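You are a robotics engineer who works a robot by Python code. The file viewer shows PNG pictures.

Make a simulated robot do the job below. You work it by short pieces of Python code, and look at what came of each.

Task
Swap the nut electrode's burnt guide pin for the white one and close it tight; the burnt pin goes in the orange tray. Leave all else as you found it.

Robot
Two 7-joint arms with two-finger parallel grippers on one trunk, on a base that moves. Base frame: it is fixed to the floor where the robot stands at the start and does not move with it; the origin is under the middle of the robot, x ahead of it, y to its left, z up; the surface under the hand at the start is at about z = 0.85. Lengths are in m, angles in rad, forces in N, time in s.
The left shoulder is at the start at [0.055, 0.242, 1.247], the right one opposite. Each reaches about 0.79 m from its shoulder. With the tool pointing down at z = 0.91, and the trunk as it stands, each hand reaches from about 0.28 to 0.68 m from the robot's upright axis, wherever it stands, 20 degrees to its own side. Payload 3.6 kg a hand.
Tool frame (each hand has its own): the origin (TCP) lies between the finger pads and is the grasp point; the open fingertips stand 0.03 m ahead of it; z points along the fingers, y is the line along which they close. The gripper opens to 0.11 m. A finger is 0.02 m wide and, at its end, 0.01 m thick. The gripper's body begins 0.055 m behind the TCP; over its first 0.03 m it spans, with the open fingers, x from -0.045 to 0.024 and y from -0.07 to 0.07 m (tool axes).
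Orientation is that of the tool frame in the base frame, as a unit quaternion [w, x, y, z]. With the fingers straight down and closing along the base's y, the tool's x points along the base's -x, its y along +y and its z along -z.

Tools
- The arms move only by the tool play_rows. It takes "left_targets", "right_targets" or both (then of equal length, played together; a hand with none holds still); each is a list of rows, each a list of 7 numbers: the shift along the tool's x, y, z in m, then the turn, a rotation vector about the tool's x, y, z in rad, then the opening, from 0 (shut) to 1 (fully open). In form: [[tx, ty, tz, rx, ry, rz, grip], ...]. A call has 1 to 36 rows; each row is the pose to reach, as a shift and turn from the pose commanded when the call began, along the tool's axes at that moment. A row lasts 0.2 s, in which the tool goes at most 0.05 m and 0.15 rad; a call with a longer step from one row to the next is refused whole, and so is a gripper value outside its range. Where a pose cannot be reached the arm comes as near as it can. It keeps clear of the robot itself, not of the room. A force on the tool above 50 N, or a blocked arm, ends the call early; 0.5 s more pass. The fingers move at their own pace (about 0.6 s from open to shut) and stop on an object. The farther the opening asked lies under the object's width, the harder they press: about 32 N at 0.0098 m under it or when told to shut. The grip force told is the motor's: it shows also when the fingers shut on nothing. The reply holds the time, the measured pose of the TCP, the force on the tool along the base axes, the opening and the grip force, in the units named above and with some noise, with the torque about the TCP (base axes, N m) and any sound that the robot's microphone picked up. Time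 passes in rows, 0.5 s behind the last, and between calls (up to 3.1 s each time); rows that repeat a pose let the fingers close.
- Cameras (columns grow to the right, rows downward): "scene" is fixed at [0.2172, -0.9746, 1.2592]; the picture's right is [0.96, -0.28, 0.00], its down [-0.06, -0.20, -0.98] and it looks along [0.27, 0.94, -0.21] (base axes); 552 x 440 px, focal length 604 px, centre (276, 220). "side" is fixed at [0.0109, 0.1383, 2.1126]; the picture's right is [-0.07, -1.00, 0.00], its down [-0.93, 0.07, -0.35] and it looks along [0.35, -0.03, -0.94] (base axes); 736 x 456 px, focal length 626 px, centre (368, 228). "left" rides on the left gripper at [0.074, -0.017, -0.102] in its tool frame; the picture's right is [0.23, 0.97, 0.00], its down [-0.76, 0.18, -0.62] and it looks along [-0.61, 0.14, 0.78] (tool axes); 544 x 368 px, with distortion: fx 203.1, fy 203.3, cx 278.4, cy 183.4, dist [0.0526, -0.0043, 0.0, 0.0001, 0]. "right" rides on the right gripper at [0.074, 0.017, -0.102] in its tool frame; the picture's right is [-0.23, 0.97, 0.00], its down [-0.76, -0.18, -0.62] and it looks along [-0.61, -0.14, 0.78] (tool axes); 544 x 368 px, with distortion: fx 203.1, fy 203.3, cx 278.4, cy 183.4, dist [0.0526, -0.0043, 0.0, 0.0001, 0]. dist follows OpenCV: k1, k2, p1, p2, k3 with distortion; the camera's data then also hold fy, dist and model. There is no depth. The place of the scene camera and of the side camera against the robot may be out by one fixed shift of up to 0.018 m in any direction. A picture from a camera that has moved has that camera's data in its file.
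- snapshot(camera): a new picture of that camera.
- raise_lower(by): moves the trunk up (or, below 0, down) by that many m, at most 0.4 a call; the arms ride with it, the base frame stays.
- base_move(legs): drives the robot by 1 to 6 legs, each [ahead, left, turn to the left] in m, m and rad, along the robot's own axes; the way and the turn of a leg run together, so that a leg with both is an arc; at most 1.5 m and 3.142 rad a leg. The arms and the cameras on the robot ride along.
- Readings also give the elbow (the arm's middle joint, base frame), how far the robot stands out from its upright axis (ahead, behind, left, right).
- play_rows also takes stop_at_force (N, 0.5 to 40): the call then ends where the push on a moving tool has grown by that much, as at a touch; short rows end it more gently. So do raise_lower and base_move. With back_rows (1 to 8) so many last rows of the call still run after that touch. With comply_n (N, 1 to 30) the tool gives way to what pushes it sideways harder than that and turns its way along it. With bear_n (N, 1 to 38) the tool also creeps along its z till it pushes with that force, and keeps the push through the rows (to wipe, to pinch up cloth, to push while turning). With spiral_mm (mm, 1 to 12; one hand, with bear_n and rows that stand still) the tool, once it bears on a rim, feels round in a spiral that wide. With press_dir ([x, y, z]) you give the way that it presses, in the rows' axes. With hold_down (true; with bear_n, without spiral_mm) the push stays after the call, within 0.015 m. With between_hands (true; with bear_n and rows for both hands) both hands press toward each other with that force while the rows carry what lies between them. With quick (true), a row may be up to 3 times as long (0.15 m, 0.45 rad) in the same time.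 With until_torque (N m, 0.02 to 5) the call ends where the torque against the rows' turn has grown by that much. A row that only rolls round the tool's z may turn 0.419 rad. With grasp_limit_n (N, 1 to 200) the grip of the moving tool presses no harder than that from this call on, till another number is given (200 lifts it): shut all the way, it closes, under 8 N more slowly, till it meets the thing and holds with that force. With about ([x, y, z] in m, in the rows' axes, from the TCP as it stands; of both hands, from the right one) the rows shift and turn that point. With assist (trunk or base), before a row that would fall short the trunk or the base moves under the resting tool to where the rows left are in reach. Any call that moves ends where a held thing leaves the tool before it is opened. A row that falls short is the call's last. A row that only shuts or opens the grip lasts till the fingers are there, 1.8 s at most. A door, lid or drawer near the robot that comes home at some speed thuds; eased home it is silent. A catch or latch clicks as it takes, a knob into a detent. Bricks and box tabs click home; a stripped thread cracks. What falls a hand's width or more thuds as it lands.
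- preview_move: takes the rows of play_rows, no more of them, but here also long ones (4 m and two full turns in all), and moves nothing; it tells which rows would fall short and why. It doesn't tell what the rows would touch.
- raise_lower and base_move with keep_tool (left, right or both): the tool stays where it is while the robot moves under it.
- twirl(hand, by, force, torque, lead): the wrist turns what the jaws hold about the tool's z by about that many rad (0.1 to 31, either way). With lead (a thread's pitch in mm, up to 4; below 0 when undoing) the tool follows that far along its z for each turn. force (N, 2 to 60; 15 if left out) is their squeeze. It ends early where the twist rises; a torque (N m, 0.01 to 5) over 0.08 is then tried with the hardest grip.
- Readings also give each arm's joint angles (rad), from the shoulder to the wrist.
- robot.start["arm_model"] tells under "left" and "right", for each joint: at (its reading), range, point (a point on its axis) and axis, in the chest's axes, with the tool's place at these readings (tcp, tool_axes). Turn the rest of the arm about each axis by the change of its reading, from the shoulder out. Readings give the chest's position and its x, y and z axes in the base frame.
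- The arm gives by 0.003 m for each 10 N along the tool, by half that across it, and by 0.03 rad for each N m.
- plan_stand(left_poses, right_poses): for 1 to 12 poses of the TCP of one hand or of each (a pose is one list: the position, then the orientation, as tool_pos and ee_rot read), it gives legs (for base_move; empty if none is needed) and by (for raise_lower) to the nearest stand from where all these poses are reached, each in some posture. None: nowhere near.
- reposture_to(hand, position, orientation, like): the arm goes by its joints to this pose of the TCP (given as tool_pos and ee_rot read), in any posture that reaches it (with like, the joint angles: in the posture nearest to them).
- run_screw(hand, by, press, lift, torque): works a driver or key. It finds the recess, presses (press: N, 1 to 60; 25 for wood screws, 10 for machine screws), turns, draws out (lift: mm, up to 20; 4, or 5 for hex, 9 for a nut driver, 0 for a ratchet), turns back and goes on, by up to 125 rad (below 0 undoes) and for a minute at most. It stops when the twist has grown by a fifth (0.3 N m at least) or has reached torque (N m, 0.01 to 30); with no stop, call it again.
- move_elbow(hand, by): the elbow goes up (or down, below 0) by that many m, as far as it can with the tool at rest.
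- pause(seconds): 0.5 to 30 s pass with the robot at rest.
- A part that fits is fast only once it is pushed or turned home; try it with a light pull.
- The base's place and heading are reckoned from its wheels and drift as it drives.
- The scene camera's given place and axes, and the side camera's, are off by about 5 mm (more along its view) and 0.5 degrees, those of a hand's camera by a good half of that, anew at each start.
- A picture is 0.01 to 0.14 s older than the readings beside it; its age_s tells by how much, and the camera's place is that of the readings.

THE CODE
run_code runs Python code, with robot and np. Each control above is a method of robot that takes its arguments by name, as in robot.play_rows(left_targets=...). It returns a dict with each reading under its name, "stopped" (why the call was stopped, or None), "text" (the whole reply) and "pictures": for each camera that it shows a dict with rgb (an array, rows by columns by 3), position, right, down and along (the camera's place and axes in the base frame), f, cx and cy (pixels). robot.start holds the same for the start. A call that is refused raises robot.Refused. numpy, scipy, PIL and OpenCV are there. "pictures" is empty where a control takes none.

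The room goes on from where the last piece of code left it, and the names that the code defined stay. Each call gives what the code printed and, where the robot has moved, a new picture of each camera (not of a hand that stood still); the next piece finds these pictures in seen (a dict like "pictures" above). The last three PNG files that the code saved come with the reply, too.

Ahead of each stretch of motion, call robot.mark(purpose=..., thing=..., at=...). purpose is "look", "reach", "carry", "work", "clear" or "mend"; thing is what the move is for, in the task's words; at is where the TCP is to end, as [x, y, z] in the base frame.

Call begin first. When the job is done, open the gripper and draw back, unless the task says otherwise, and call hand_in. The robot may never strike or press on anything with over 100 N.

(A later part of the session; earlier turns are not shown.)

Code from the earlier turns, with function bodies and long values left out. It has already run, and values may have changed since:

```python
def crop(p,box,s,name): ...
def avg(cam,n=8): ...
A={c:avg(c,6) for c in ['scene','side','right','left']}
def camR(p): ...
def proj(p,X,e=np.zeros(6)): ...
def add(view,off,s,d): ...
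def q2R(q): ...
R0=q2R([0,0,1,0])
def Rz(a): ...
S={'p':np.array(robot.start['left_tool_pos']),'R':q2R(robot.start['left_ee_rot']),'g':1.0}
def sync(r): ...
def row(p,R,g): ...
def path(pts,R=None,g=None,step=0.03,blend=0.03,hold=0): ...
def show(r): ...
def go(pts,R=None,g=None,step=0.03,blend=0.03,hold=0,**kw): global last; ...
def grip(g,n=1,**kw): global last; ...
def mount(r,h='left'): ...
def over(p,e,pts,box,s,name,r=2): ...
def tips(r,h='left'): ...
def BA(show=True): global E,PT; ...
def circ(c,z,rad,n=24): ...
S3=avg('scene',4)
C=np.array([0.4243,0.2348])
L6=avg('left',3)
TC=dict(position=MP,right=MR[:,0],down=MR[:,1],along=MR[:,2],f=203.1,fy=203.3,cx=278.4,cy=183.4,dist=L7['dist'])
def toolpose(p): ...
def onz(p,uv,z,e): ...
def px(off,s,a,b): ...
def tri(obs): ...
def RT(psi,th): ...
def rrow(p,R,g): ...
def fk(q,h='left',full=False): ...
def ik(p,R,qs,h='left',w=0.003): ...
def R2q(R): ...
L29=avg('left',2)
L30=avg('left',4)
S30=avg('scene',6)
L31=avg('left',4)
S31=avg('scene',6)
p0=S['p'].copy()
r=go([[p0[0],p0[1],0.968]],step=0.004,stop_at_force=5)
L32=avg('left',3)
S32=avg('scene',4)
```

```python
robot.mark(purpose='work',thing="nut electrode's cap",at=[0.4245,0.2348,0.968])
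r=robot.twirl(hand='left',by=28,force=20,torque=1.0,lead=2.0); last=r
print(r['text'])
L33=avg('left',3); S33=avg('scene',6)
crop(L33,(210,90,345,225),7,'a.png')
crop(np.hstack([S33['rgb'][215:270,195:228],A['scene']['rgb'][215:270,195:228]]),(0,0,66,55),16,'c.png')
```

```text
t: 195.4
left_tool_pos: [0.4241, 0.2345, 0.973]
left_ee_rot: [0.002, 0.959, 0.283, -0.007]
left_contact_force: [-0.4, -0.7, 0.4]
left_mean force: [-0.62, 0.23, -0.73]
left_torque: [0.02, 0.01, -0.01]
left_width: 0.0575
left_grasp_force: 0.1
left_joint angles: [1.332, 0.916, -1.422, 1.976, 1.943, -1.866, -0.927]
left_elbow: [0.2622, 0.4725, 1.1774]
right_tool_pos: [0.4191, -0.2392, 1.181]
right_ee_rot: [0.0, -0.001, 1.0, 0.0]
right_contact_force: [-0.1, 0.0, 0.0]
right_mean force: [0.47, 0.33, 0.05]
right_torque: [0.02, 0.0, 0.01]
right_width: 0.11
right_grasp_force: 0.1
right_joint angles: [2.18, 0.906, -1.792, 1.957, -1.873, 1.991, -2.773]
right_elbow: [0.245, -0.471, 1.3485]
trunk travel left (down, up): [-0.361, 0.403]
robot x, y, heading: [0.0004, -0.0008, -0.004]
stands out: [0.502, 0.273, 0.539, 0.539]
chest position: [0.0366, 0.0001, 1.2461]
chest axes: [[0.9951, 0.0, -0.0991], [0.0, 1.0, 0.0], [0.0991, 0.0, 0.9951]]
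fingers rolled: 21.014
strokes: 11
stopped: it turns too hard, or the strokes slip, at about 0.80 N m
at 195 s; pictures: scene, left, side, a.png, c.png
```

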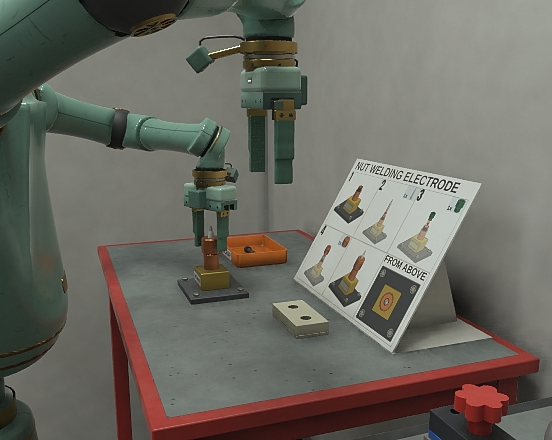

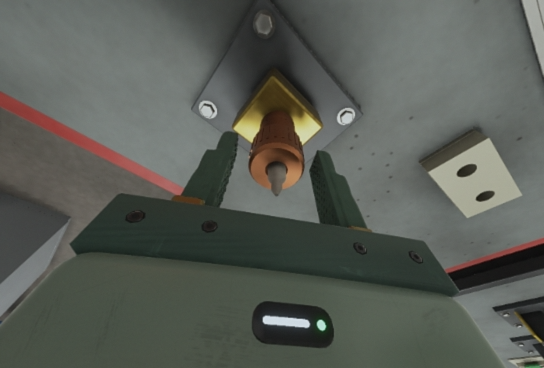

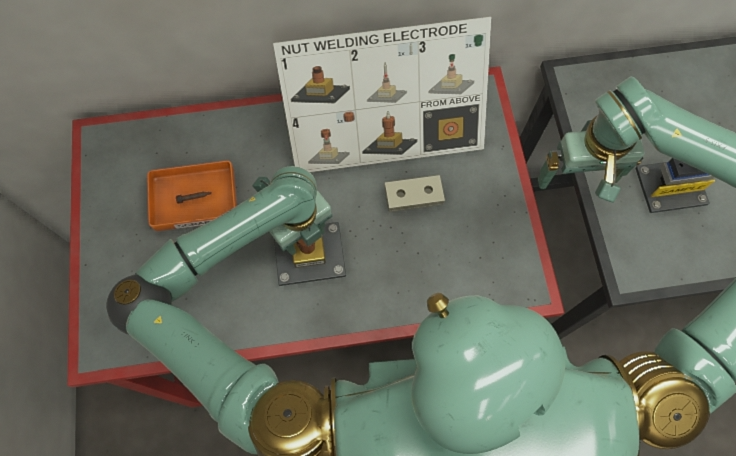

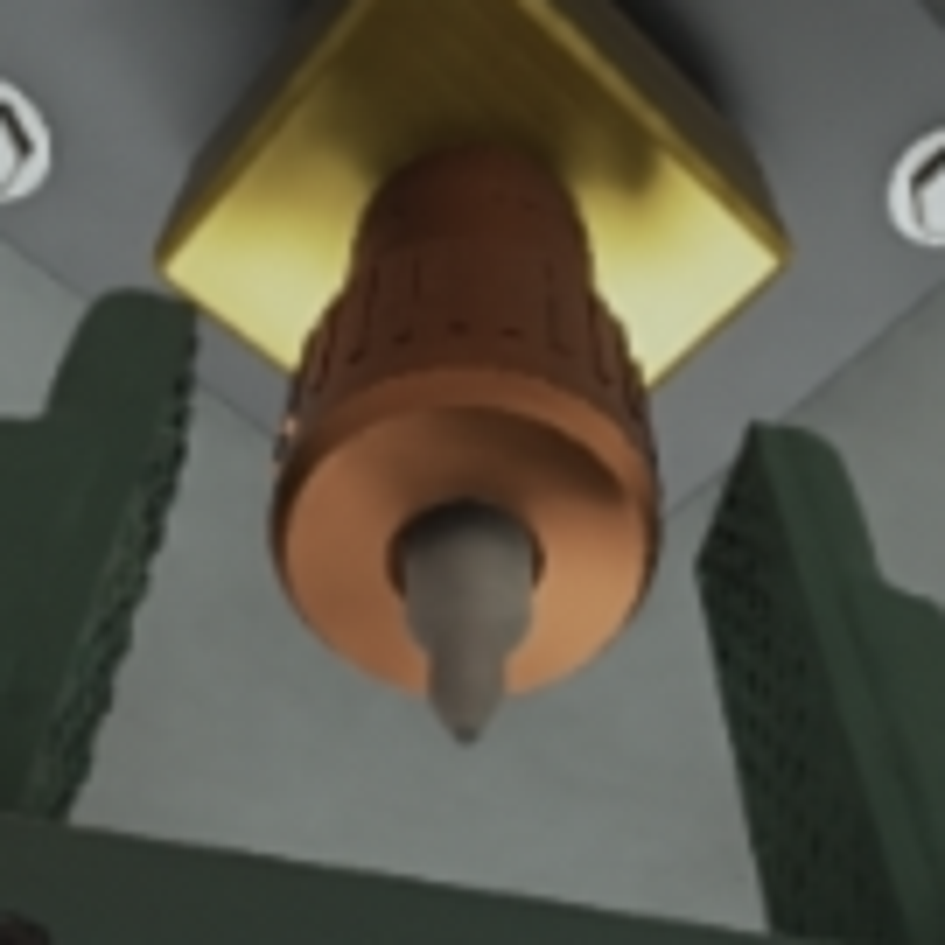

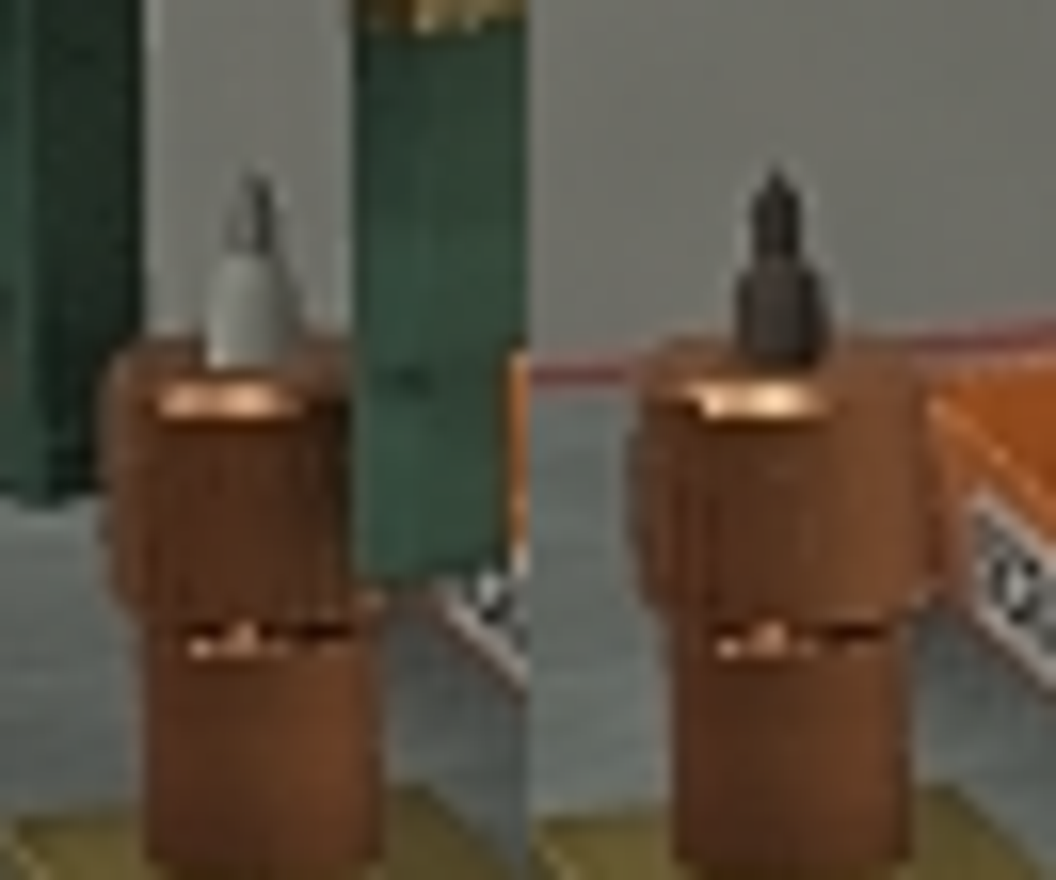

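```python
sync(r); S['g']=0.53
robot.mark(purpose='clear',thing="nut electrode",at=[0.39,0.29,1.12])
r=go([(0.4241,0.2345,1.08),(0.39,0.29,1.12)],g=1.0,step=0.04,blend=0.035)
S34=avg('scene',8); D34=avg('side',4)
crop(np.hstack([S34['rgb'][215:270,195:228],A['scene']['rgb'][215:270,195:228]]),(0,0,66,55),16,'c.png')
crop(np.vstack([D34['rgb'][130:300,130:500],A['side']['rgb'][130:300,130:500]]),(0,0,370,340),3,'b.png')
for im in (S34,A['scene']): print(im['fl'][236:260,207:215,0].mean(1).round(0))
```

```text
t 197.3 stop None | pos [0.39   0.2901 1.1216] rot [-0.0187 -0.0054 -2.5676] F [0.1, -0.7, -0.3] T [0.0, -0.01, -0.02] w 0.11 gf 0.1 {}
[146. 156. 113. 171. 180.  85.  90.  91.  92.  91.  91.  90.  90.  90.  89.  89.  88.  87.  78. 115.  82.  83.  84.  84.]
[ 68.  70. 102. 178. 181.  81.  85.  87.  89.  87.  88.  89.  89.  89.  89.  88.  87.  86.  84. 115.  80.  81.  81.  82.]
at 197 s; pictures: scene, left, side, c.png, b.png
```

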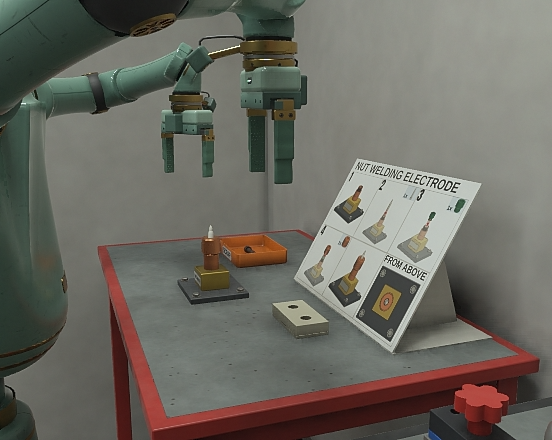

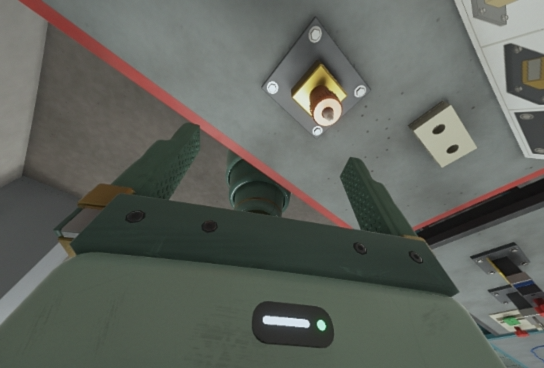

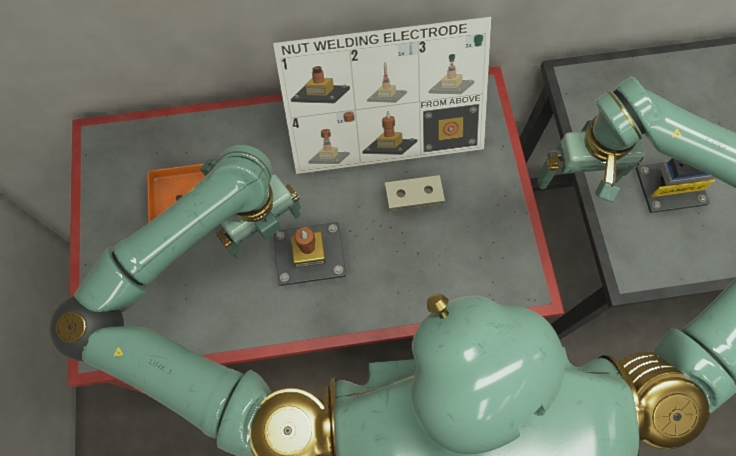

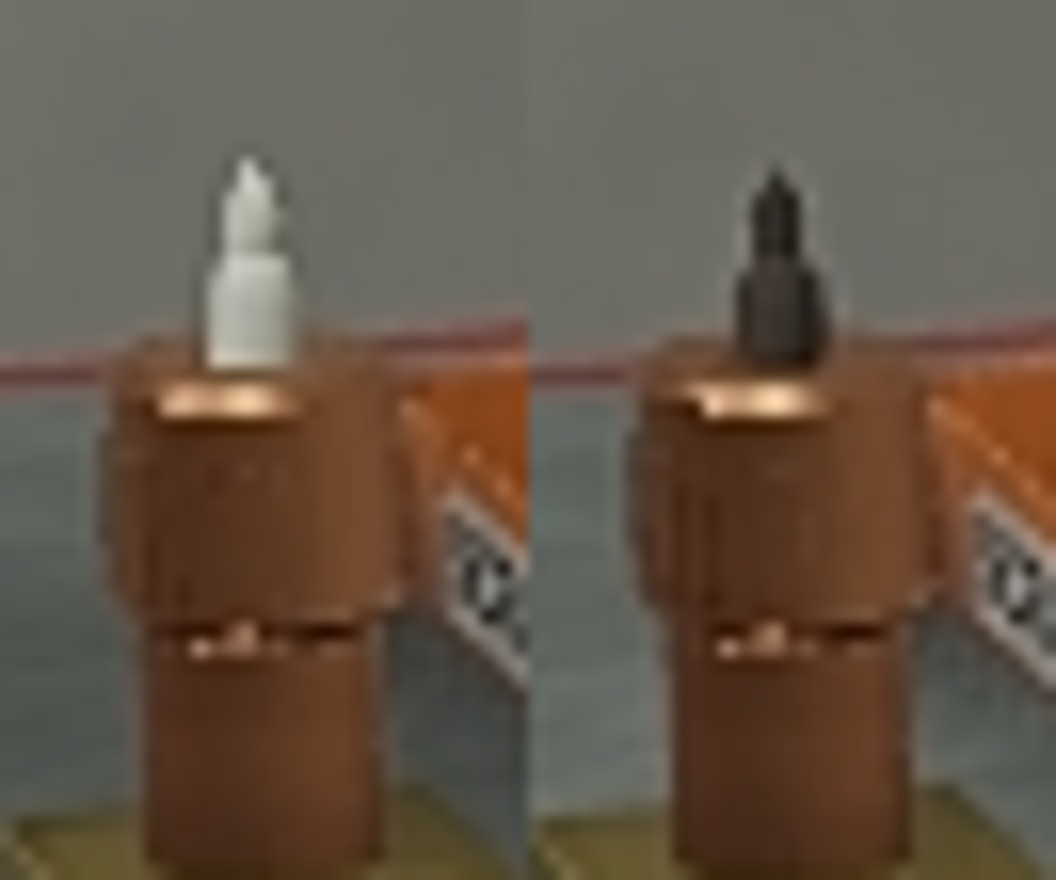

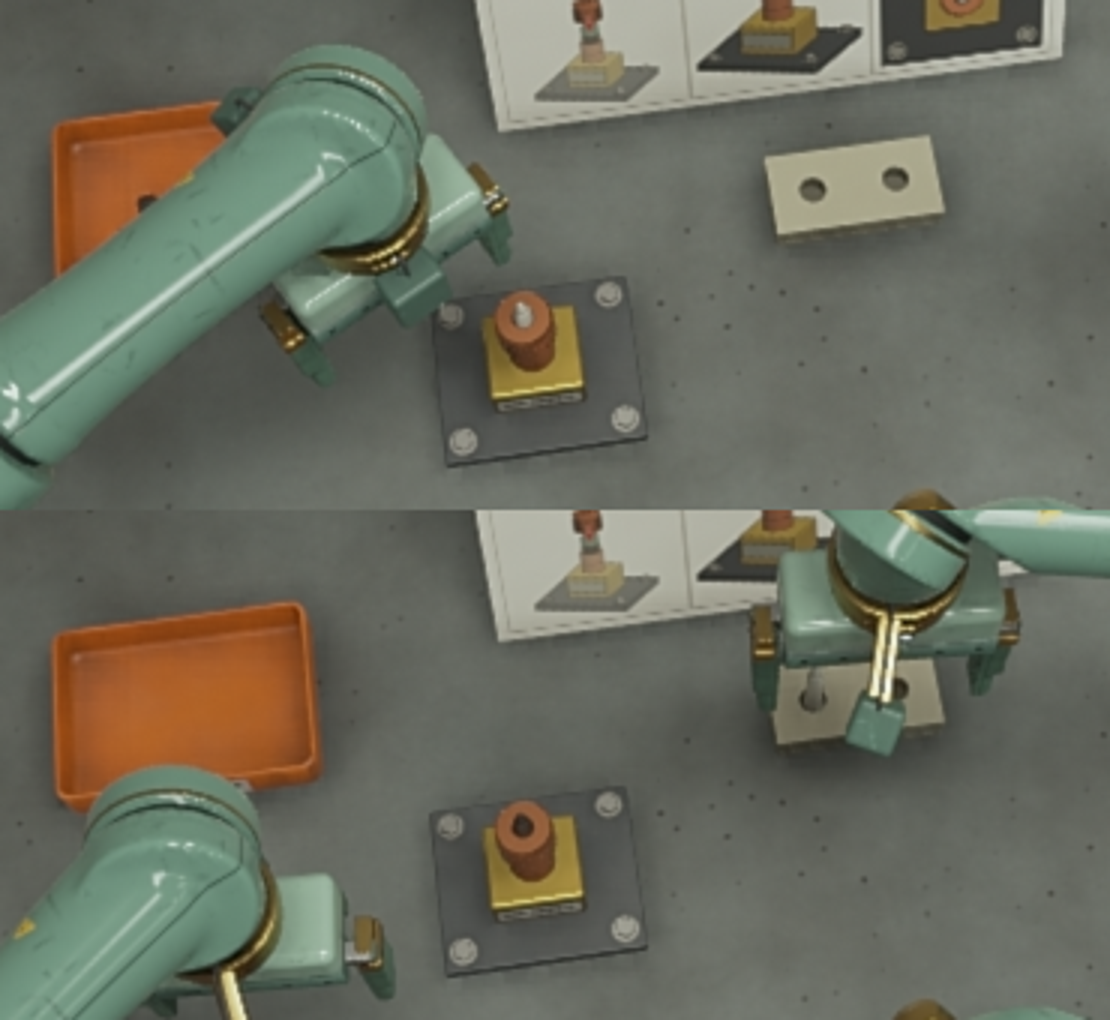

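Request:
hand_in()

```text
Handed in.
```

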